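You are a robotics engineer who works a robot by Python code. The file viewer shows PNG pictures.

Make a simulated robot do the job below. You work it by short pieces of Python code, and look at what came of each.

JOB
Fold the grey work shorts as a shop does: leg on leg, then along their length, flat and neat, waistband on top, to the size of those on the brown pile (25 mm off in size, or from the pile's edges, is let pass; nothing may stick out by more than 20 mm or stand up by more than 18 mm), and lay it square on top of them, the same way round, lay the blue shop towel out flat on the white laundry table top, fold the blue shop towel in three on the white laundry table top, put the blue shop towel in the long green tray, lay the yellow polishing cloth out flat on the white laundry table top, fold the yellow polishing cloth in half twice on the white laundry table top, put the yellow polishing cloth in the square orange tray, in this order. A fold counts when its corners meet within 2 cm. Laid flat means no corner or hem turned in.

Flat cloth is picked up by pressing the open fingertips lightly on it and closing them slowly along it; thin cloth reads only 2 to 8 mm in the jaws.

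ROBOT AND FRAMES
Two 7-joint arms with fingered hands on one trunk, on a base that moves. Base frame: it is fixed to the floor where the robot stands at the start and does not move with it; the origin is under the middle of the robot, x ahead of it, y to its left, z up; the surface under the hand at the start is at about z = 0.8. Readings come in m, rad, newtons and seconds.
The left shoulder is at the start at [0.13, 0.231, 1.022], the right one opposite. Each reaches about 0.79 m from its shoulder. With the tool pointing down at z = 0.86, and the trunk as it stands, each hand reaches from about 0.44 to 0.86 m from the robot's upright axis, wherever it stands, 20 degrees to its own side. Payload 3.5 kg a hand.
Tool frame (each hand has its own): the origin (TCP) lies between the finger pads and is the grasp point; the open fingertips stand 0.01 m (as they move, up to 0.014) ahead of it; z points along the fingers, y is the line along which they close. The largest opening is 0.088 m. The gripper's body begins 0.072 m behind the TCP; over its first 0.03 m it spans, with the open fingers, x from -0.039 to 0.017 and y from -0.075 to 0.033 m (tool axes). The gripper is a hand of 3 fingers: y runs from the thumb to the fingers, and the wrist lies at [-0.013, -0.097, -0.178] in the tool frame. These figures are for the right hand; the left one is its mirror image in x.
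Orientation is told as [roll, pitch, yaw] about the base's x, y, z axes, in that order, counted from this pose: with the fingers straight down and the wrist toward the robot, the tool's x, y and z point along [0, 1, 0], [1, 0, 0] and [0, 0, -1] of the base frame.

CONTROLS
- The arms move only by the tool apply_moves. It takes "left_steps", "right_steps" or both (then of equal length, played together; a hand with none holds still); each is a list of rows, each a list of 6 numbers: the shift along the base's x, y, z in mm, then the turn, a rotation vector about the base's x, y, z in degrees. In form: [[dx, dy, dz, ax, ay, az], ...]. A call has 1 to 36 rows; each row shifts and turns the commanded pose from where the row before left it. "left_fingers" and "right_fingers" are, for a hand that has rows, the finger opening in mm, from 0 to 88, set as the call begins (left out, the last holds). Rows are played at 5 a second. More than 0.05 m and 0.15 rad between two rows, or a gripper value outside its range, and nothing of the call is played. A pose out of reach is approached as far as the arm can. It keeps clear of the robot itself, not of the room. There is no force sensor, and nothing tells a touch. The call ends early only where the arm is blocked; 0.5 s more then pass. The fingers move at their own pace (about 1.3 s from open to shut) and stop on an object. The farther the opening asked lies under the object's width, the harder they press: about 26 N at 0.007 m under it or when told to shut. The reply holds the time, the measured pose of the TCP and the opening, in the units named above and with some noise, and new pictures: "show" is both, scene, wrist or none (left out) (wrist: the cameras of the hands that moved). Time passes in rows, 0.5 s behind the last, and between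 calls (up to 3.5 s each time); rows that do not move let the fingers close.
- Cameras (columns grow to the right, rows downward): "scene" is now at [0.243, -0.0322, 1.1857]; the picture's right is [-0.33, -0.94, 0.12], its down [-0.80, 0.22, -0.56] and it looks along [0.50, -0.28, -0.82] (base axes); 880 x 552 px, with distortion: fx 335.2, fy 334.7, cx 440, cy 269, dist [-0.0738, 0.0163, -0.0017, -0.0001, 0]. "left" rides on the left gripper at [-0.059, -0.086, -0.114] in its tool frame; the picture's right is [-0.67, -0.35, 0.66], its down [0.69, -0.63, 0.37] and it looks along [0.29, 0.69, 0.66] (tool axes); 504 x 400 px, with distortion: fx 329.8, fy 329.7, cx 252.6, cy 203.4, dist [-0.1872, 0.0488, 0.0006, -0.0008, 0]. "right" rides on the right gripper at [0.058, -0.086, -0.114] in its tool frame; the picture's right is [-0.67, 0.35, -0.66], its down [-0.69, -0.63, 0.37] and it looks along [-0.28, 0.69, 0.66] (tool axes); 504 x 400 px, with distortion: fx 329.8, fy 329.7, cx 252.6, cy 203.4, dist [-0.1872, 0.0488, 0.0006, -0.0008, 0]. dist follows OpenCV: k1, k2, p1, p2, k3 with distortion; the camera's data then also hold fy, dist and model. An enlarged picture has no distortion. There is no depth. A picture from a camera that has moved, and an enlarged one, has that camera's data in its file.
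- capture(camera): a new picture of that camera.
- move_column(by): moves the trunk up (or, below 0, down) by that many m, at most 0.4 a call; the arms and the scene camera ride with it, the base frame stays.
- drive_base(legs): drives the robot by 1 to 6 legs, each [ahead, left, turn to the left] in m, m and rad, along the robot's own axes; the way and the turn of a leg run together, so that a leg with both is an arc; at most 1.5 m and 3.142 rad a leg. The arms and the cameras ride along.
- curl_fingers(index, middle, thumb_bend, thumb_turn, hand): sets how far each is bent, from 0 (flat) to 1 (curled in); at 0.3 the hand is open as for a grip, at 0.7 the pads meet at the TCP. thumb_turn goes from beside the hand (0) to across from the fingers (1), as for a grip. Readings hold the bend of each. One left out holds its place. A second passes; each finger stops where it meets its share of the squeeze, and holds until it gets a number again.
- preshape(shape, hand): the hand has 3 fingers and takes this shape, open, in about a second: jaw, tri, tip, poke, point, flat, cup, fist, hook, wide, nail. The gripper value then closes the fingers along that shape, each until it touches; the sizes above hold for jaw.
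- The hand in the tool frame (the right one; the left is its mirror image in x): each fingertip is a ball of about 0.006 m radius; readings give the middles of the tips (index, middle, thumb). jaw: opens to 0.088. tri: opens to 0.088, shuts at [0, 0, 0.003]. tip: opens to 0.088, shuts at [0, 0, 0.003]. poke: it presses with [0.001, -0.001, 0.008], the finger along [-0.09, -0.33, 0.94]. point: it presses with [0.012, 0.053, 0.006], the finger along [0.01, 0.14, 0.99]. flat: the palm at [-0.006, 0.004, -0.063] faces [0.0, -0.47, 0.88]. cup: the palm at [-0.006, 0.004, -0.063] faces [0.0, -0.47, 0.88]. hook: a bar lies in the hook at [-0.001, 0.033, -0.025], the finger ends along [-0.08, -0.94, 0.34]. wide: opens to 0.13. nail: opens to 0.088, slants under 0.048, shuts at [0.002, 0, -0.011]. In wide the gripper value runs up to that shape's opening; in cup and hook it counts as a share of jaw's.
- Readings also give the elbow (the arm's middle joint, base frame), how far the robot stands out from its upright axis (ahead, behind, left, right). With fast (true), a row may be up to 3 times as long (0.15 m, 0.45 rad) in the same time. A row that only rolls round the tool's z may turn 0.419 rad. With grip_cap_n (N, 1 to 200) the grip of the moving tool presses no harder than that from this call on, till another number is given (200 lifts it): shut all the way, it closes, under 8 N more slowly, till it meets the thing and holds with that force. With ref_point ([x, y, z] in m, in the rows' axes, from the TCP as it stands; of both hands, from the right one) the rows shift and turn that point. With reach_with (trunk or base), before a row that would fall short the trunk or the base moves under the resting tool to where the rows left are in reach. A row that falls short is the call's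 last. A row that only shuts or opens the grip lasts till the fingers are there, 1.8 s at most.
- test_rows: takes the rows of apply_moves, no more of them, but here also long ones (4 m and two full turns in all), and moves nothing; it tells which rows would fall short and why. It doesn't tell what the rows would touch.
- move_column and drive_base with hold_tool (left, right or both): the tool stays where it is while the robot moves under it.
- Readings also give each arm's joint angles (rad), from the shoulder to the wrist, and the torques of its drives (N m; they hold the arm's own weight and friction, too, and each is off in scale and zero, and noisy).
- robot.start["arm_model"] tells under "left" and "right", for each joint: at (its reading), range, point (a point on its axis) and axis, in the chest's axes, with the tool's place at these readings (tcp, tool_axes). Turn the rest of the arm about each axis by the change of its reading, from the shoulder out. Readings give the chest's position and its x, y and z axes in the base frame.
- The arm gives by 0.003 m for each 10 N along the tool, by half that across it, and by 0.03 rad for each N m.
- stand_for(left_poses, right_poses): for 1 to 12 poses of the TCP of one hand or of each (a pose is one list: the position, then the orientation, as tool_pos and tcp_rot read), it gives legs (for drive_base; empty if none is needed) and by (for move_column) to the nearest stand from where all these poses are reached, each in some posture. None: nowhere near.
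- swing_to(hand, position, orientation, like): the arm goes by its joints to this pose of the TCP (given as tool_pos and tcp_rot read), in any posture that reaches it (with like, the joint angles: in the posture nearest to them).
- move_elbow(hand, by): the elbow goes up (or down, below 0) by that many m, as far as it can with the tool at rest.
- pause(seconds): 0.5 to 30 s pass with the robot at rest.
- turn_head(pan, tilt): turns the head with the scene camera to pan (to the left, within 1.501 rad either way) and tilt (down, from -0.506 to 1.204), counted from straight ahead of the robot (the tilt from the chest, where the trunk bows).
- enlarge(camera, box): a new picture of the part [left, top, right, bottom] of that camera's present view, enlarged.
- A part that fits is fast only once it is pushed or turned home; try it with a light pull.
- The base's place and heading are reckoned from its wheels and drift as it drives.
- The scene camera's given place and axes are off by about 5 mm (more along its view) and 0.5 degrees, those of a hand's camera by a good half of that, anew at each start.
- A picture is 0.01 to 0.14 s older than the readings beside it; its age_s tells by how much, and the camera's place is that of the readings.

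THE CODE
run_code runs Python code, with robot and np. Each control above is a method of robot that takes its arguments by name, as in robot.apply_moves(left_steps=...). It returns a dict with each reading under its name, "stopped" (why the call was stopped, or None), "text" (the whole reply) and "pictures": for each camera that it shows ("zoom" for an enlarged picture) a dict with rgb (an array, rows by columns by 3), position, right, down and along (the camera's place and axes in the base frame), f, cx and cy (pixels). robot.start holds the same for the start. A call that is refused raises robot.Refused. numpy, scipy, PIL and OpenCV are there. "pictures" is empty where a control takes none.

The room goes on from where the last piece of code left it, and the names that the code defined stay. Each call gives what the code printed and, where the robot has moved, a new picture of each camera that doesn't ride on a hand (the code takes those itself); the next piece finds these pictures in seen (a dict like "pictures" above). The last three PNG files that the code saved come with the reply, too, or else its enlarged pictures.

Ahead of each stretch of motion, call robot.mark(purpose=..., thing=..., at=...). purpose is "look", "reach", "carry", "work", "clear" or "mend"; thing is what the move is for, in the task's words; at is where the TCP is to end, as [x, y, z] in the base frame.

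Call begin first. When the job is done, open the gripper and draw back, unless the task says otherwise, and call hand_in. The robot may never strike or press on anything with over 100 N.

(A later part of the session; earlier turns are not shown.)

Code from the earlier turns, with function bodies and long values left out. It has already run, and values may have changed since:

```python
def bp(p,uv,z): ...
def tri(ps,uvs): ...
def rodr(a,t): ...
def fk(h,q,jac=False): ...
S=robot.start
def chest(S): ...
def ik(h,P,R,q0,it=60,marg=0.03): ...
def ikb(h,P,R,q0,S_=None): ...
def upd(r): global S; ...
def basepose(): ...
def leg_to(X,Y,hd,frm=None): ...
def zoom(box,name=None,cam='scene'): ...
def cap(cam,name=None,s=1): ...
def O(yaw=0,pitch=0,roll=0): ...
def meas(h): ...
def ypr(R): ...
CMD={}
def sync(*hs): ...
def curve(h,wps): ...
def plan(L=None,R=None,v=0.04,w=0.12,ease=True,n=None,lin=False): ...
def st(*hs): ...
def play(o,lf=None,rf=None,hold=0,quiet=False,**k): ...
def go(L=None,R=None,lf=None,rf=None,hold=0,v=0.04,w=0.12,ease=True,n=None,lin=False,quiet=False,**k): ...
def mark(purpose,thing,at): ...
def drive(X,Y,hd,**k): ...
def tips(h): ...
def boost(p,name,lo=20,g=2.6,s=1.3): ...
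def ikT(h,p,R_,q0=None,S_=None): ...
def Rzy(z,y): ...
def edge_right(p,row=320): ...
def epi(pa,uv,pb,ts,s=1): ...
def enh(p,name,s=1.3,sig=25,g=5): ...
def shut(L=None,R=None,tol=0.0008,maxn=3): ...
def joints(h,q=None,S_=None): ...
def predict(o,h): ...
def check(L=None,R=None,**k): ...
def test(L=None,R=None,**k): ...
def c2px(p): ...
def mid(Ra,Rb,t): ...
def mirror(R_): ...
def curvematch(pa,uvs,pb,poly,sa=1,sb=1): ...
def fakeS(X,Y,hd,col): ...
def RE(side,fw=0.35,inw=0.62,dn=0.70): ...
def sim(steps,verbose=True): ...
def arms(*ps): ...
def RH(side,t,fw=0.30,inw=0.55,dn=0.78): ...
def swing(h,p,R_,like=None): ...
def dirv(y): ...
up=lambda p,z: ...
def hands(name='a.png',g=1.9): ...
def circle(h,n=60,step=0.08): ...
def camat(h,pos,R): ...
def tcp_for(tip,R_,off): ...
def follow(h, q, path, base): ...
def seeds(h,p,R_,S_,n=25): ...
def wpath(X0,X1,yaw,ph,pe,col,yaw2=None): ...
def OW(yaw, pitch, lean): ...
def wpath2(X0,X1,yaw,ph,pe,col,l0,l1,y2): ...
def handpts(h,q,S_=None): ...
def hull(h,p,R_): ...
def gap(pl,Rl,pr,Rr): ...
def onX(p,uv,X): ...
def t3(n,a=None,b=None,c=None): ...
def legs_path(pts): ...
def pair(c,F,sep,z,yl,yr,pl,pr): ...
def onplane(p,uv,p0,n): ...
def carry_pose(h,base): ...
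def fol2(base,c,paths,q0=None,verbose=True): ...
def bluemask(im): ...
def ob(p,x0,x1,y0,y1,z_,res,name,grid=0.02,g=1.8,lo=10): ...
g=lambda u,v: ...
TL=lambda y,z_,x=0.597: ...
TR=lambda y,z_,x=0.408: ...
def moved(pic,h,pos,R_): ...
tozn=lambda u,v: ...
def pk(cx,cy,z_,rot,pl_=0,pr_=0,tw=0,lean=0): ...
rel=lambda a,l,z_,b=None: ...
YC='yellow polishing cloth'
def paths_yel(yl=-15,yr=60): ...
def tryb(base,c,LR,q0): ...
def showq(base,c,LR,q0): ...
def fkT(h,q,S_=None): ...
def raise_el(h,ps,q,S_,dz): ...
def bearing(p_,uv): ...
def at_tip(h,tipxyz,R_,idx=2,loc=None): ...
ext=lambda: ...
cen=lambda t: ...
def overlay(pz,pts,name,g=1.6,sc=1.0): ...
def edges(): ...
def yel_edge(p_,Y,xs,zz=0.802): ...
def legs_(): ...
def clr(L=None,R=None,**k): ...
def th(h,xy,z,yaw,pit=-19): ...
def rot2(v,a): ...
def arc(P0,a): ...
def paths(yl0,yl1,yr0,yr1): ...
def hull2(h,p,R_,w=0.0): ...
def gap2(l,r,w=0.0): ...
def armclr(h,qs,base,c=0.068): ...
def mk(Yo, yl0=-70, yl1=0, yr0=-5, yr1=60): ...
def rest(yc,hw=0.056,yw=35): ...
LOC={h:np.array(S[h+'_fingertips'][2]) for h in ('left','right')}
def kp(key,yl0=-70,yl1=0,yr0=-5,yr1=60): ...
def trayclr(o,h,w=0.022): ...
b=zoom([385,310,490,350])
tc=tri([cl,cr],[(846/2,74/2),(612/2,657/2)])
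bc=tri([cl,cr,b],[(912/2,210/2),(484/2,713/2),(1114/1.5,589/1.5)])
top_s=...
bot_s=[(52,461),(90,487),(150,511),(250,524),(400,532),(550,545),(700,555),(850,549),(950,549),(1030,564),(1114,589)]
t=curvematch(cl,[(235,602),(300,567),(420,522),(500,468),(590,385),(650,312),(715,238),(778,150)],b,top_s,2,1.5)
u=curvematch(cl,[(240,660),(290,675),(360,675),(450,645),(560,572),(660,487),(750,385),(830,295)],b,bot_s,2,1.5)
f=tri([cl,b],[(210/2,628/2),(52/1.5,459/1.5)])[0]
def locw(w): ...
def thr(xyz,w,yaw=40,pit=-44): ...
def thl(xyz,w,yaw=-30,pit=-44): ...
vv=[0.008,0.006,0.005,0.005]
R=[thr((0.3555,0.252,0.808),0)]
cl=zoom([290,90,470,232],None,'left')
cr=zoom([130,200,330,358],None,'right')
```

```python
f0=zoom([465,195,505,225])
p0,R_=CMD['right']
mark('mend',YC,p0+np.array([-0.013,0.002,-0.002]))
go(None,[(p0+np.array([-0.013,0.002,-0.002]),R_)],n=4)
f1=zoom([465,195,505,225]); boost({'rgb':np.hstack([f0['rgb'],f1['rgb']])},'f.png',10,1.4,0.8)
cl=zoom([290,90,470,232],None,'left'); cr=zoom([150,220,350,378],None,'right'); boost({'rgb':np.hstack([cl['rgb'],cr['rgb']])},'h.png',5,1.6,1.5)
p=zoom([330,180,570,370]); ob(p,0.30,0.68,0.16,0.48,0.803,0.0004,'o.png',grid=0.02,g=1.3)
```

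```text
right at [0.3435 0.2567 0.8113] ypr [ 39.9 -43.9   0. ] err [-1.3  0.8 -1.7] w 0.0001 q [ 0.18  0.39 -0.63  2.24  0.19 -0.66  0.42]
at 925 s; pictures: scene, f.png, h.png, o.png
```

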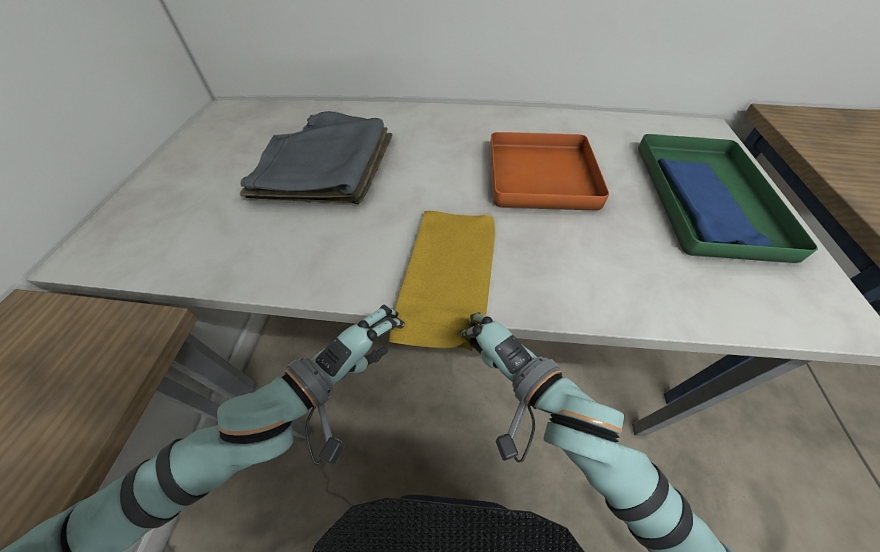

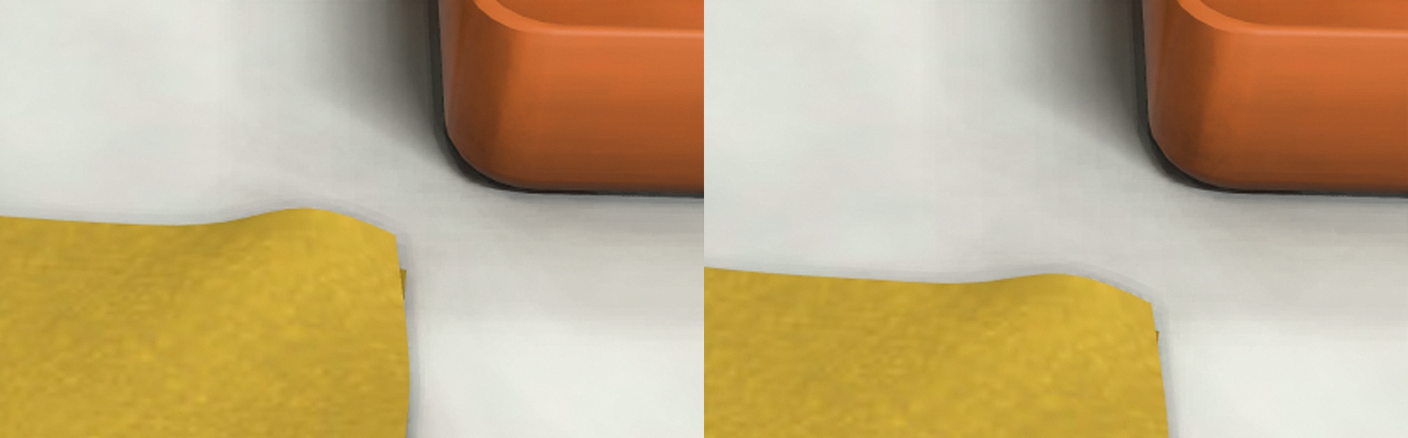

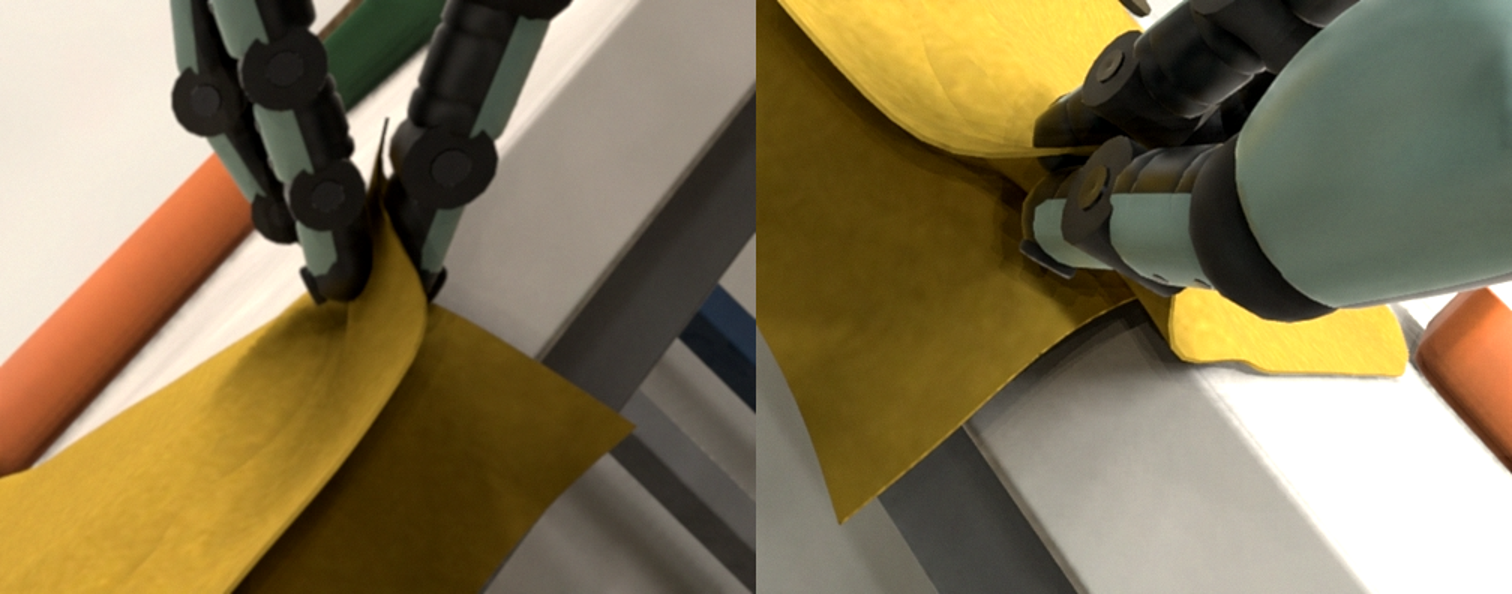

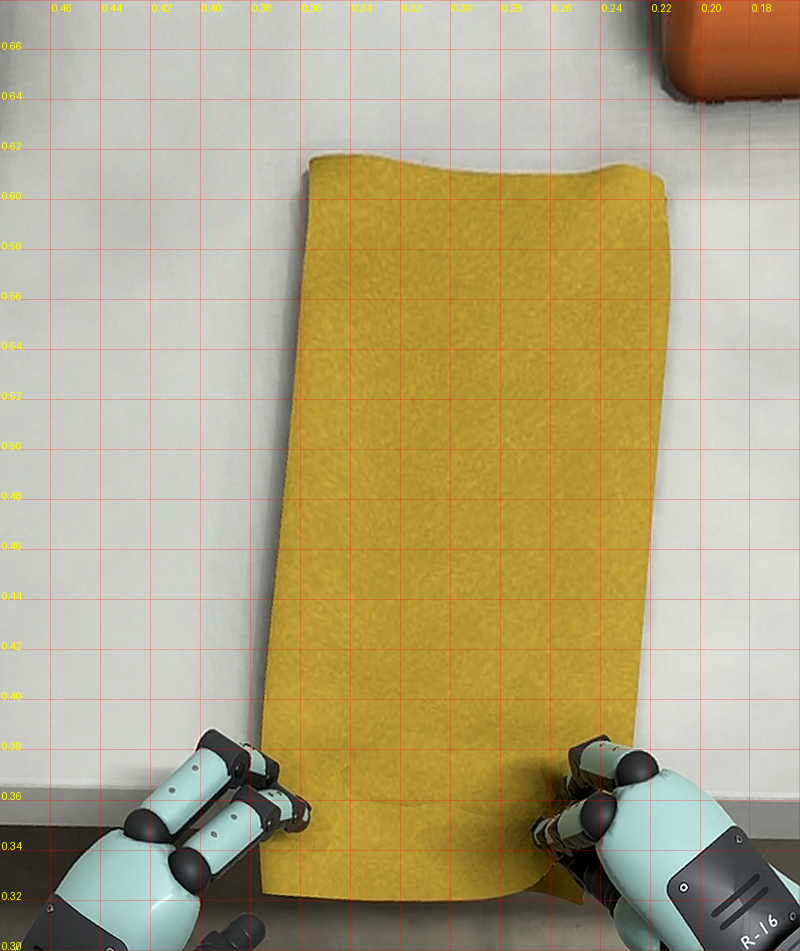

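```python
bc=tri([cl,cr],[(635/1.5,427/1.5),((840-756)/1.5,523/1.5)]); print('bottom',bc)
c2=zoom([200,220,300,300],None,'right'); boost(c2,'c.png',5,2.2,1.8)
c1=zoom([350,100,420,170],None,'left'); boost(c1,'a.png',5,2.4,1.8)
print(tips('right'))
print(bp(f1,((1152-704)/0.8,303/0.8),0.804),bp(f1,((1159-704)/0.8,332/0.8),0.801))
```

```text
bottom (array([0.3412, 0.2461, 0.755 ]), [1.0145412118062764, 1.3444908453585256])
[[0.3422 0.2615 0.8103]
 [0.3512 0.2494 0.8084]
 [0.3413 0.2546 0.8027]]
[0.6068 0.2145 0.804 ] [0.6027 0.2129 0.801 ]
at 925 s; pictures: c.png, a.png
```

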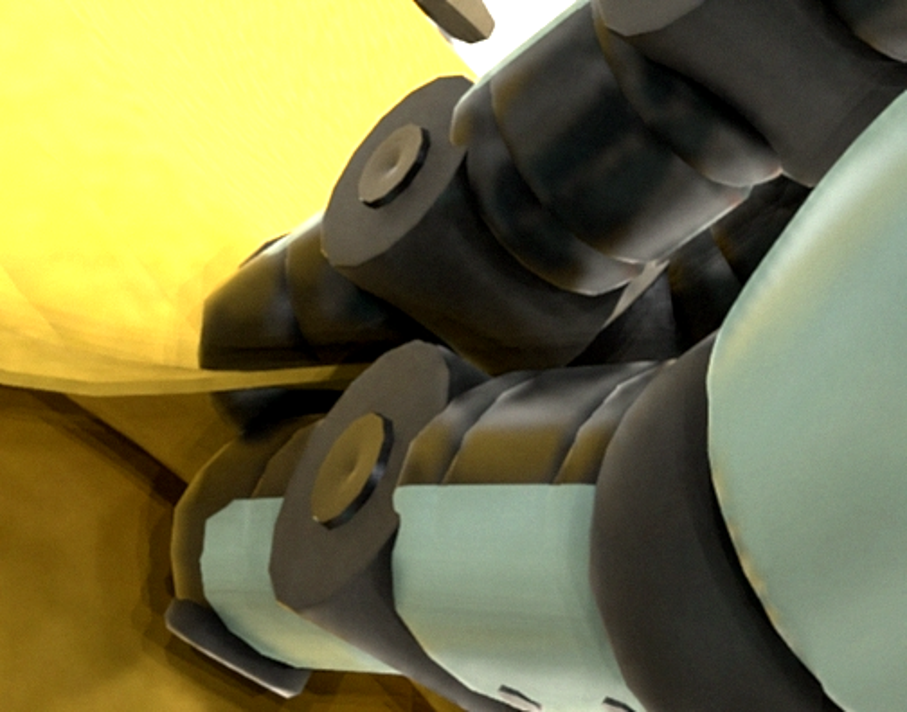

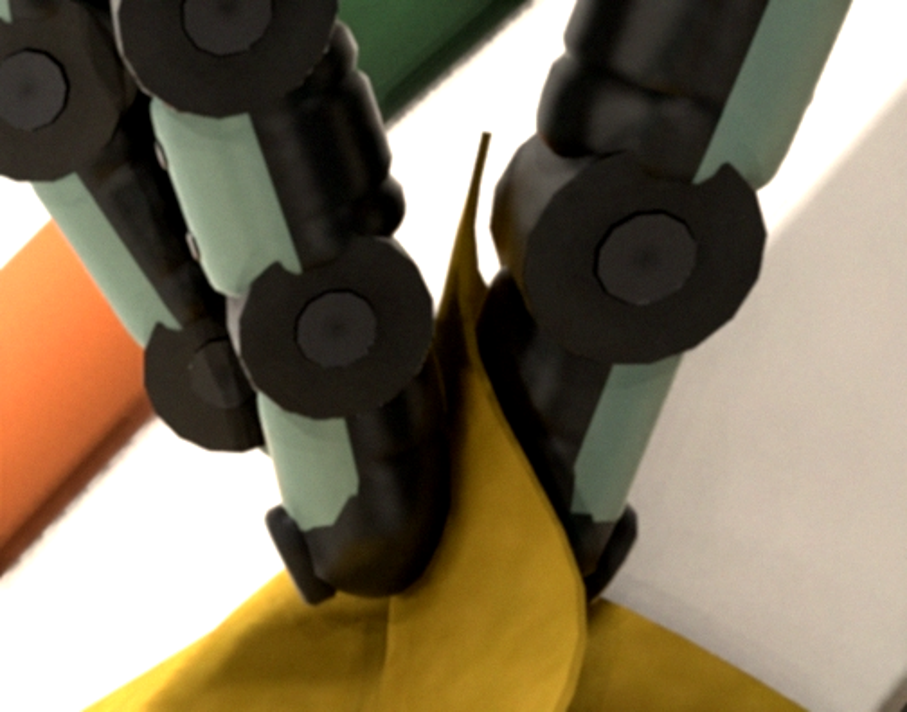

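```python
curvematch(cl,[(600,405),(550,368),(500,335),(445,307)],cr,[((x-756),y) for x,y in [(840,523),(900,477),(960,423),(1040,352),(1090,320),(1135,298)]],1.5,1.5)
for uv in [(1175,350),(1200,363),(1240,361),(1290,373),(1400,375)]: print(uv,bp(cr,((uv[0]-756)/1.5,uv[1]/1.5),0.8025))
c2=zoom([235,280,335,360],None,'right'); boost(c2,'c.png',5,1.3,1.8)
b=zoom([380,290,510,360]); boost(b,'b.png',10,1.6,1.4)
```

```text
(600, 405) [0.3436 0.2458 0.7611] err 0.5 [130. 488.]
(550, 368) [0.3457 0.2456 0.7711] err 0.1 [193. 433.]
(500, 335) [0.3483 0.2457 0.7806] err 0.5 [253. 379.]
(445, 307) [0.3531 0.2454 0.7898] err 0.6 [315. 332.]
(1175, 350) [0.3381 0.2319 0.8025]
(1200, 363) [0.3444 0.2296 0.8025]
(1240, 361) [0.3662 0.2285 0.8025]
(1290, 373) [0.3932 0.2243 0.8025]
(1400, 375) [0.5356 0.2128 0.8025]
at 925 s; pictures: c.png, b.png
```

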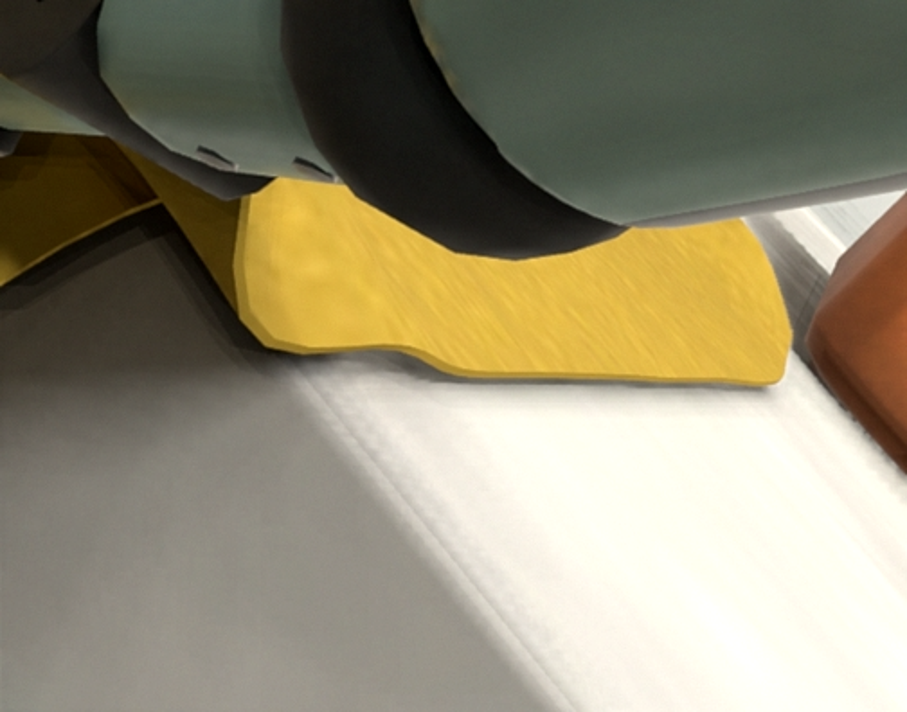

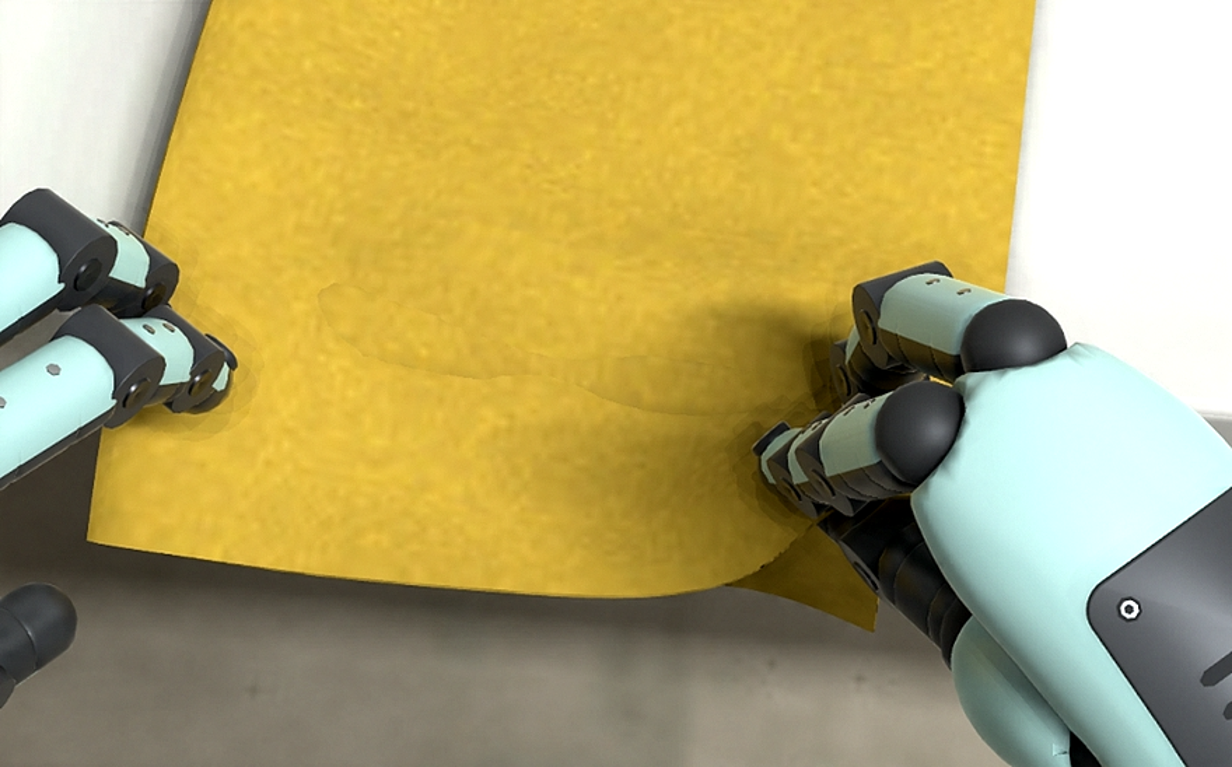

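```python
LOC['left']=np.array([0,-0.0183,0.0016])
Rh=CMD['right']
L1=[thl((0.305,0.388,0.822),40,-38,-40),th('left',(0.40,0.355),0.85,-50,-26),th('left',(0.492,0.298),0.822,-55,-19),th('left',(0.50,0.295),0.8058,-55,-19)]
vv=[0.015,0.03,0.03,0.007]
test(L1,None,v=vv); clr(L1,[Rh]*4,v=vv)
o=plan(L1,None,v=vv); print([gap2((a,b.as_matrix()),Rh,0.02) for a,b in zip(o['left'][1],o['left'][2])])
```

```text
13 rows: every row is in reach
{'left': 0.063, 'right': 0.135, 'gap': 0.041}
[0.08, 0.082, 0.08, 0.075, 0.07, 0.078, 0.086, 0.093, 0.082, 0.075, 0.074, 0.073, 0.072, 0.072]
at 925 s; pictures: scene
```

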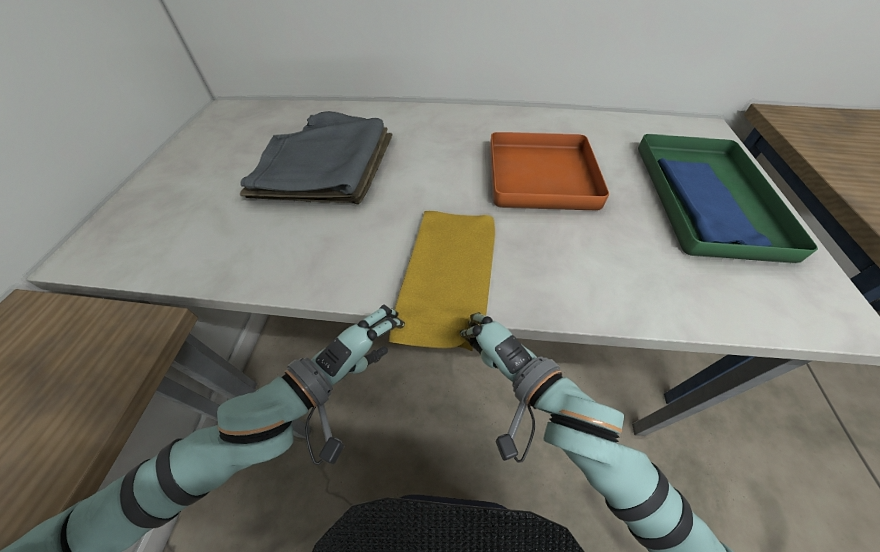

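```python
p0,R_=Rh
R1=[(p0+np.array([0.002,0.001,0.012])*t,R_) for t in (0.2,0.6,1,1)]
mark('mend',YC,L1[-1][0])
go(L1,R1,lf=22,v=vv,quiet=True)
L=[th('left',(0.531,0.308),0.8058,-55,-19)]
R=[(CMD['right'][0]+np.array([0.029,0.011,0.002]),R_)]
go(L,R,v=0.006)
print(tips('left')[2],tips('right'))
pr=cap('right'); boost(pr,'r.png',5,1.2,1.8)
p=zoom([330,180,570,370],'z.png'); ob(p,0.30,0.68,0.16,0.48,0.803,0.0004,'o.png',grid=0.02,g=1.3)
```

```text
left at [0.5398 0.2918 0.8171] ypr [-54.8 -19.1  -0.2] err [-0.8 -2.5  3.8] w 0.0223 q [ 1.36  0.84 -1.3   1.49  1.52 -0.43  0.08]
right at [0.3753 0.2681 0.8262] ypr [ 39.9 -43.9   0. ] err [-0.5  0.2 -0.8] w 0.0001 q [ 0.3   0.35 -0.61  2.18  0.26 -0.72  0.45]
[0.5301 0.3051 0.8089] [[0.374  0.2728 0.8252]
 [0.383  0.2608 0.8233]
 [0.3731 0.266  0.8176]]
at 930 s; pictures: scene, r.png, z.png, o.png
```

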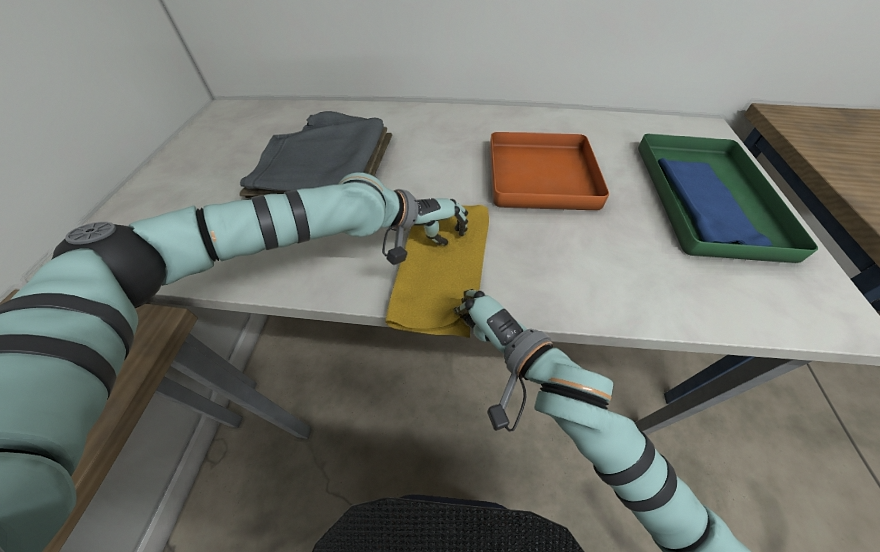

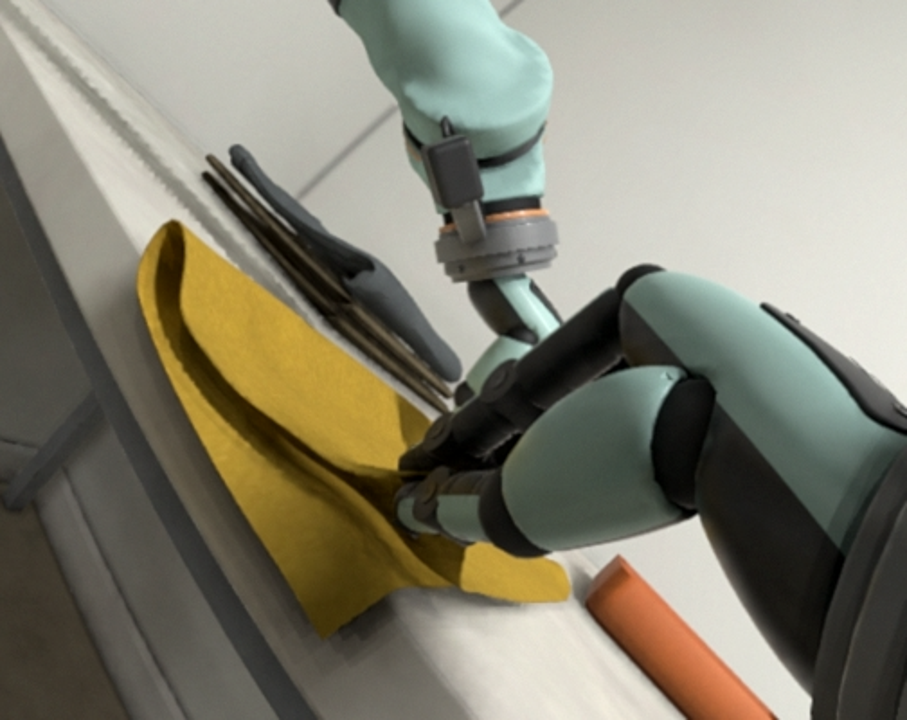

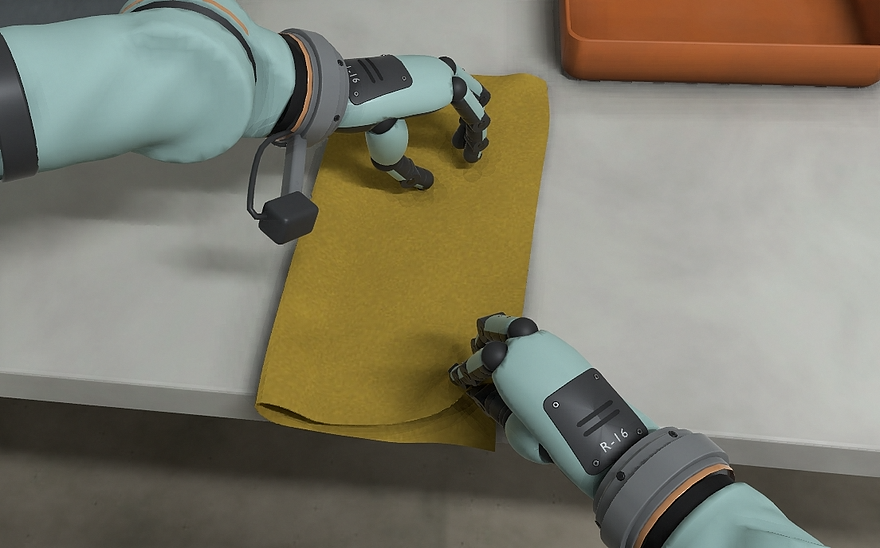

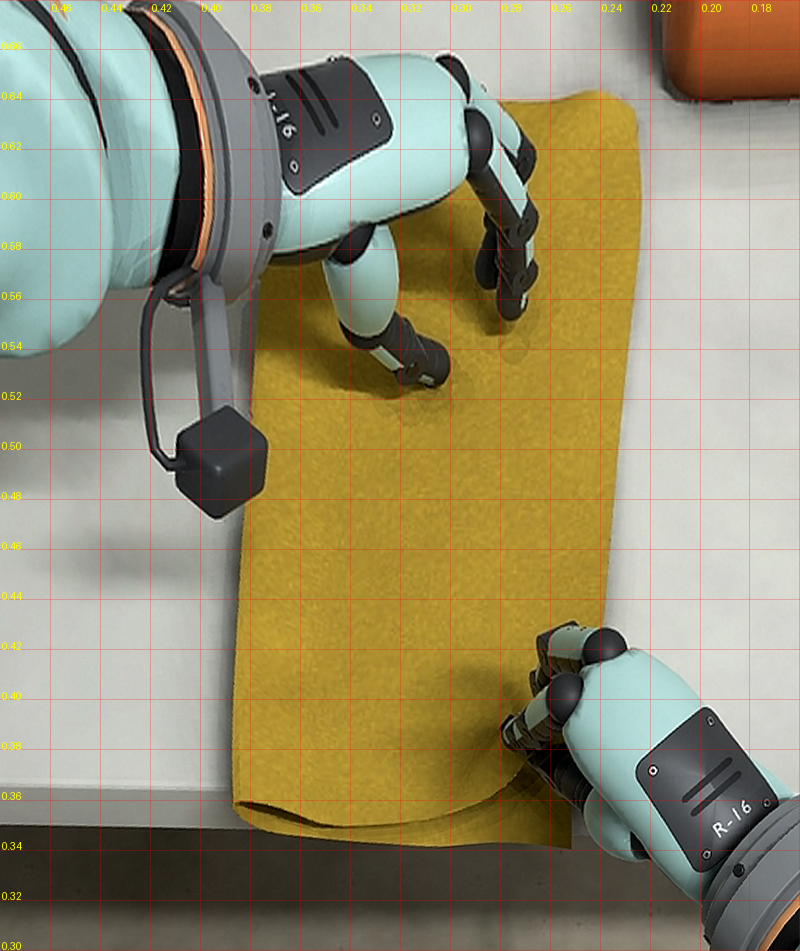

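```python
cr=zoom([160,290,330,370],None,'right'); boost(cr,'c.png',5,1.4,2.0)
b=zoom([440,310,490,345]); boost(b,'b.png',10,1.6,1.0)
```

```text
at 930 s; pictures: c.png, b.png
```

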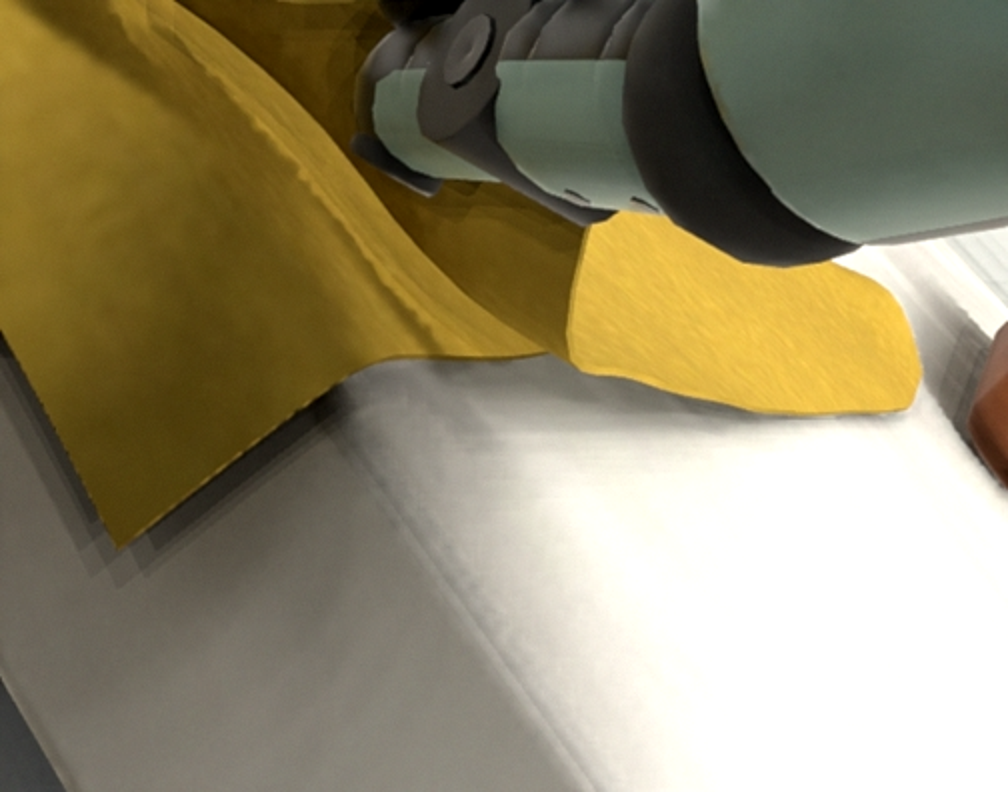

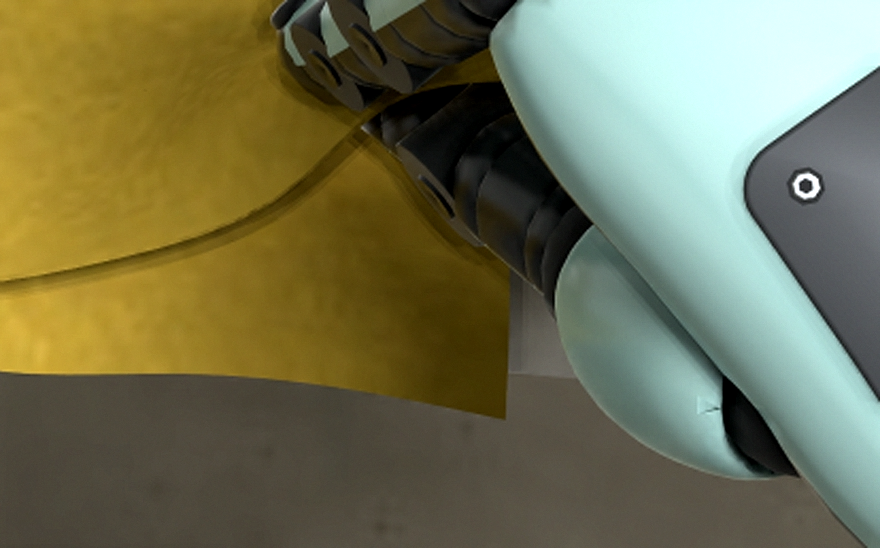

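```python
bc=tri([cr,b],[(118/2,548/2),(505,419)]); print(bc)
for uv in [(230,465),(340,380),(390,359),(480,357),(545,353)]:
    print(uv,onplane(cr,(uv[0]/2,uv[1]/2),bc[0],np.array([0.03,1,0])).round(4))
for uv in [(575,365),(630,378),(760,411),(910,408)]: print(uv,bp(cr,(uv[0]/2,uv[1]/2),0.8035),bp(cr,(uv[0]/2,uv[1]/2),0.808))
```

```text
(array([0.3474, 0.2498, 0.7891]), [9.772274146381028, 11.298173417504913])
(230, 465) [0.3576 0.2495 0.7943]
(340, 380) [0.3624 0.2494 0.8025]
(390, 359) [0.3688 0.2492 0.8043]
(480, 357) [0.3923 0.2485 0.8031]
(545, 353) [0.4132 0.2478 0.8024]
(575, 365) [0.415  0.2453 0.8035] [0.3969 0.2429 0.808 ]
(630, 378) [0.4298 0.2423 0.8035] [0.4102 0.2402 0.808 ]
(760, 411) [0.4733 0.2331 0.8035] [0.4494 0.2319 0.808 ]
(910, 408) [0.5828 0.2213 0.8035] [0.5483 0.2213 0.808 ]
at 930 s; pictures: none, as the robot has not moved
```

```python
p0,R_=CMD['right']
L=[th('left',(0.531,0.308),0.822,-55,-19),th('left',(0.47,0.335),0.845,-48,-26),thl((0.39,0.372,0.845),22,-36,-36)]
R=[(p0+np.array([0,0.002,0.003]),R_),(p0+np.array([-0.003,0.008,0.0]),R_),(p0+np.array([-0.012,0.009,-0.0055]),R_)]
vv=[0.008,0.022,0.022]
test(L,R,v=vv); clr(L,R,v=vv)
mark('mend',YC,R[-1][0])
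go(L,R,v=vv)
print(tips('right'))
pr=cap('right'); boost(pr,'r.png',5,1.2,1.8)
p=zoom([330,180,570,370],'z.png'); ob(p,0.30,0.68,0.16,0.48,0.803,0.0004,'o.png',grid=0.02,g=1.3)
```

```text
11 rows: every row is in reach
{'left': 0.119, 'right': 0.118, 'gap': 0.044}
left at [0.4006 0.362  0.8552] ypr [-36.  -36.   -0.1] err [-0.5 -1.9 -1.6] w 0.0214 q [ 0.52  0.99 -0.64  2.33  0.35 -0.78  1.05]
right at [0.3643 0.2758 0.82  ] ypr [ 39.9 -43.9   0. ] err [ 0.5 -1.1 -1.5] w 0.0001 q [ 0.26  0.32 -0.63  2.18  0.21 -0.71  0.44]
[[0.3629 0.2805 0.819 ]
 [0.3719 0.2685 0.8171]
 [0.3621 0.2737 0.8114]]
at 933 s; pictures: scene, r.png, z.png, o.png
```

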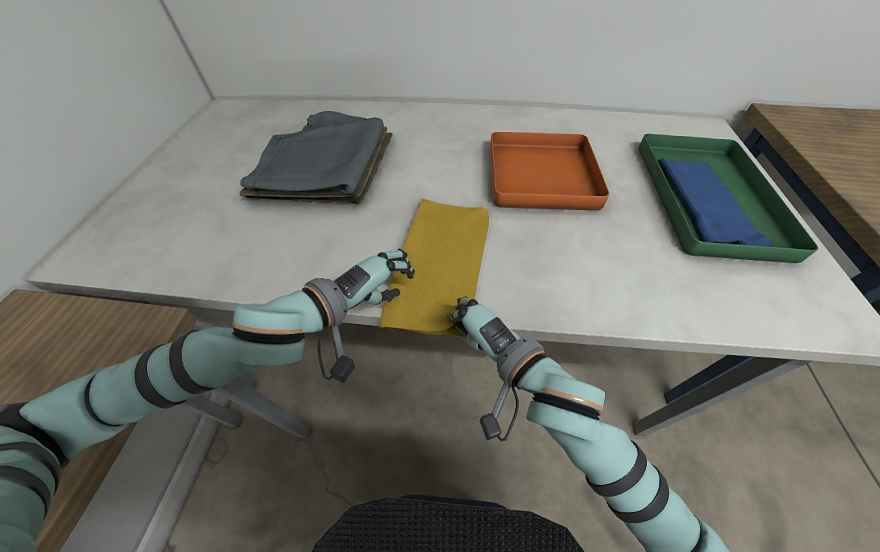

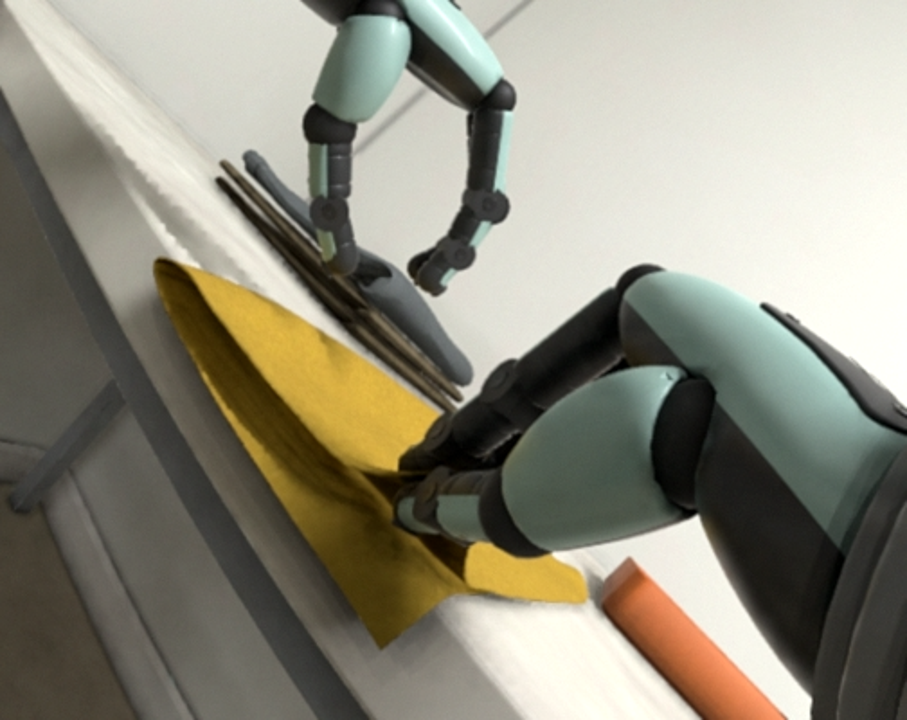

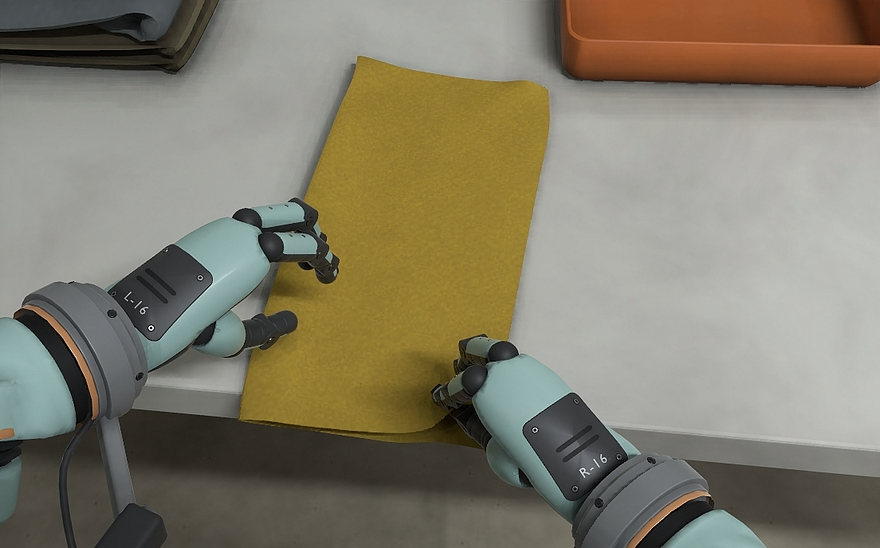

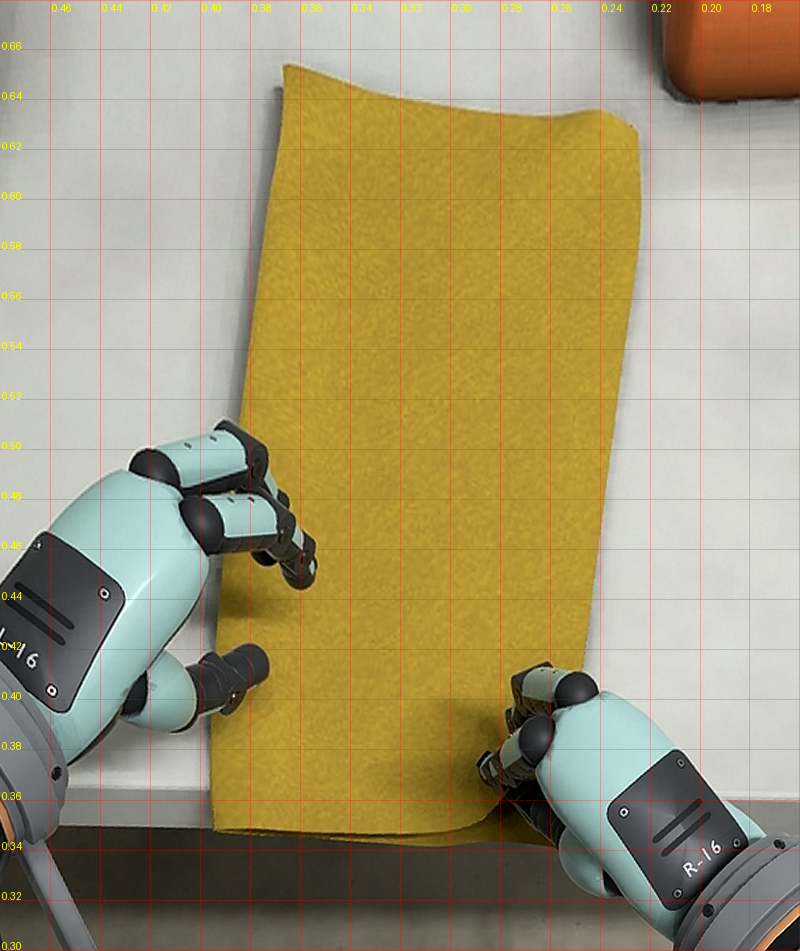

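```python
R1=[thr((0.355,0.271,0.8115),22)]
L1=[thl((0.355,0.385,0.835),30,-30,-40)]
R2=[thr((0.332,0.262,0.806),44),thr((0.322,0.256,0.783),44,38)]
L2=[thl((0.325,0.392,0.82),36,-28,-42),thl((0.325,0.392,0.79),36,-28,-43)]
test(L1+L2,R1+R2,v=0.012); clr(L1+L2,R1+R2,v=0.012)
print(joints('left')[3], [predict(plan(L1+L2,R1+R2,v=0.012),'left')[0][i,3].round(3) for i in (0,3,6,-1)])
```

```text
10 rows: every row is in reach
{'left': 0.059, 'right': 0.124, 'gap': 0.034}
[0.1119 0.7274 0.9137] [array([0.114, 0.727, 0.914]), array([0.07 , 0.722, 0.887]), array([0.017, 0.716, 0.869]), array([-0.011,  0.702,  0.854])]
at 933 s; pictures: scene
```

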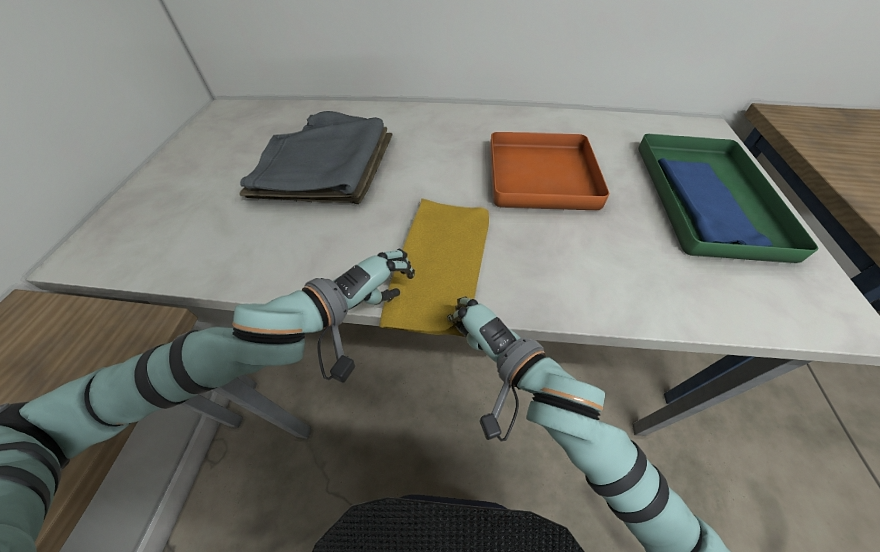

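```python
L1=[thl((0.355,0.385,0.835),30,-30,-36)]
L2=[thl((0.325,0.392,0.82),40,-28,-36),thl((0.325,0.392,0.791),40,-28,-36)]
c=clr(L1+L2,R1+R2,v=0.012); r=test(L1+L2,R1+R2,v=0.012)
if c['left']>0.065 and 'every row' in r['text']:
    mark('reach',YC,R2[-1][0])
    go(L1,R1,lf=40,rf=22,n=3,ease=False,quiet=True)
    go(L2,R2,rf=44,v=[0.008,0.01])
    pl=cap('left'); pr=cap('right'); boost({'rgb':np.hstack([pl['rgb'],pr['rgb']])},'h.png',5,1.3,1.6)
    b=zoom([370,295,495,365]); boost(b,'b.png',10,1.5,1.3)
    p=zoom([330,180,570,370]); ob(p,0.30,0.68,0.16,0.48,0.803,0.0004,'o.png',grid=0.02,g=1.3)
```

```text
{'left': 0.07, 'right': 0.124, 'gap': 0.031}
9 rows: every row is in reach
left at [0.3417 0.3804 0.8089] ypr [-28.4 -36.1  -0.1] err [-1.8 -1.8  0.8] w 0.0381 q [ 0.19  0.88 -0.62  2.42 -0.   -0.83  1.13]
right at [0.3398 0.2683 0.8022] ypr [ 38.3 -43.9  -0.3] err [ 2.2  0.1 -2. ] w 0.0436 q [ 0.14  0.3  -0.65  2.22  0.1  -0.65  0.41]
at 936 s; pictures: scene, h.png, b.png, o.png
```

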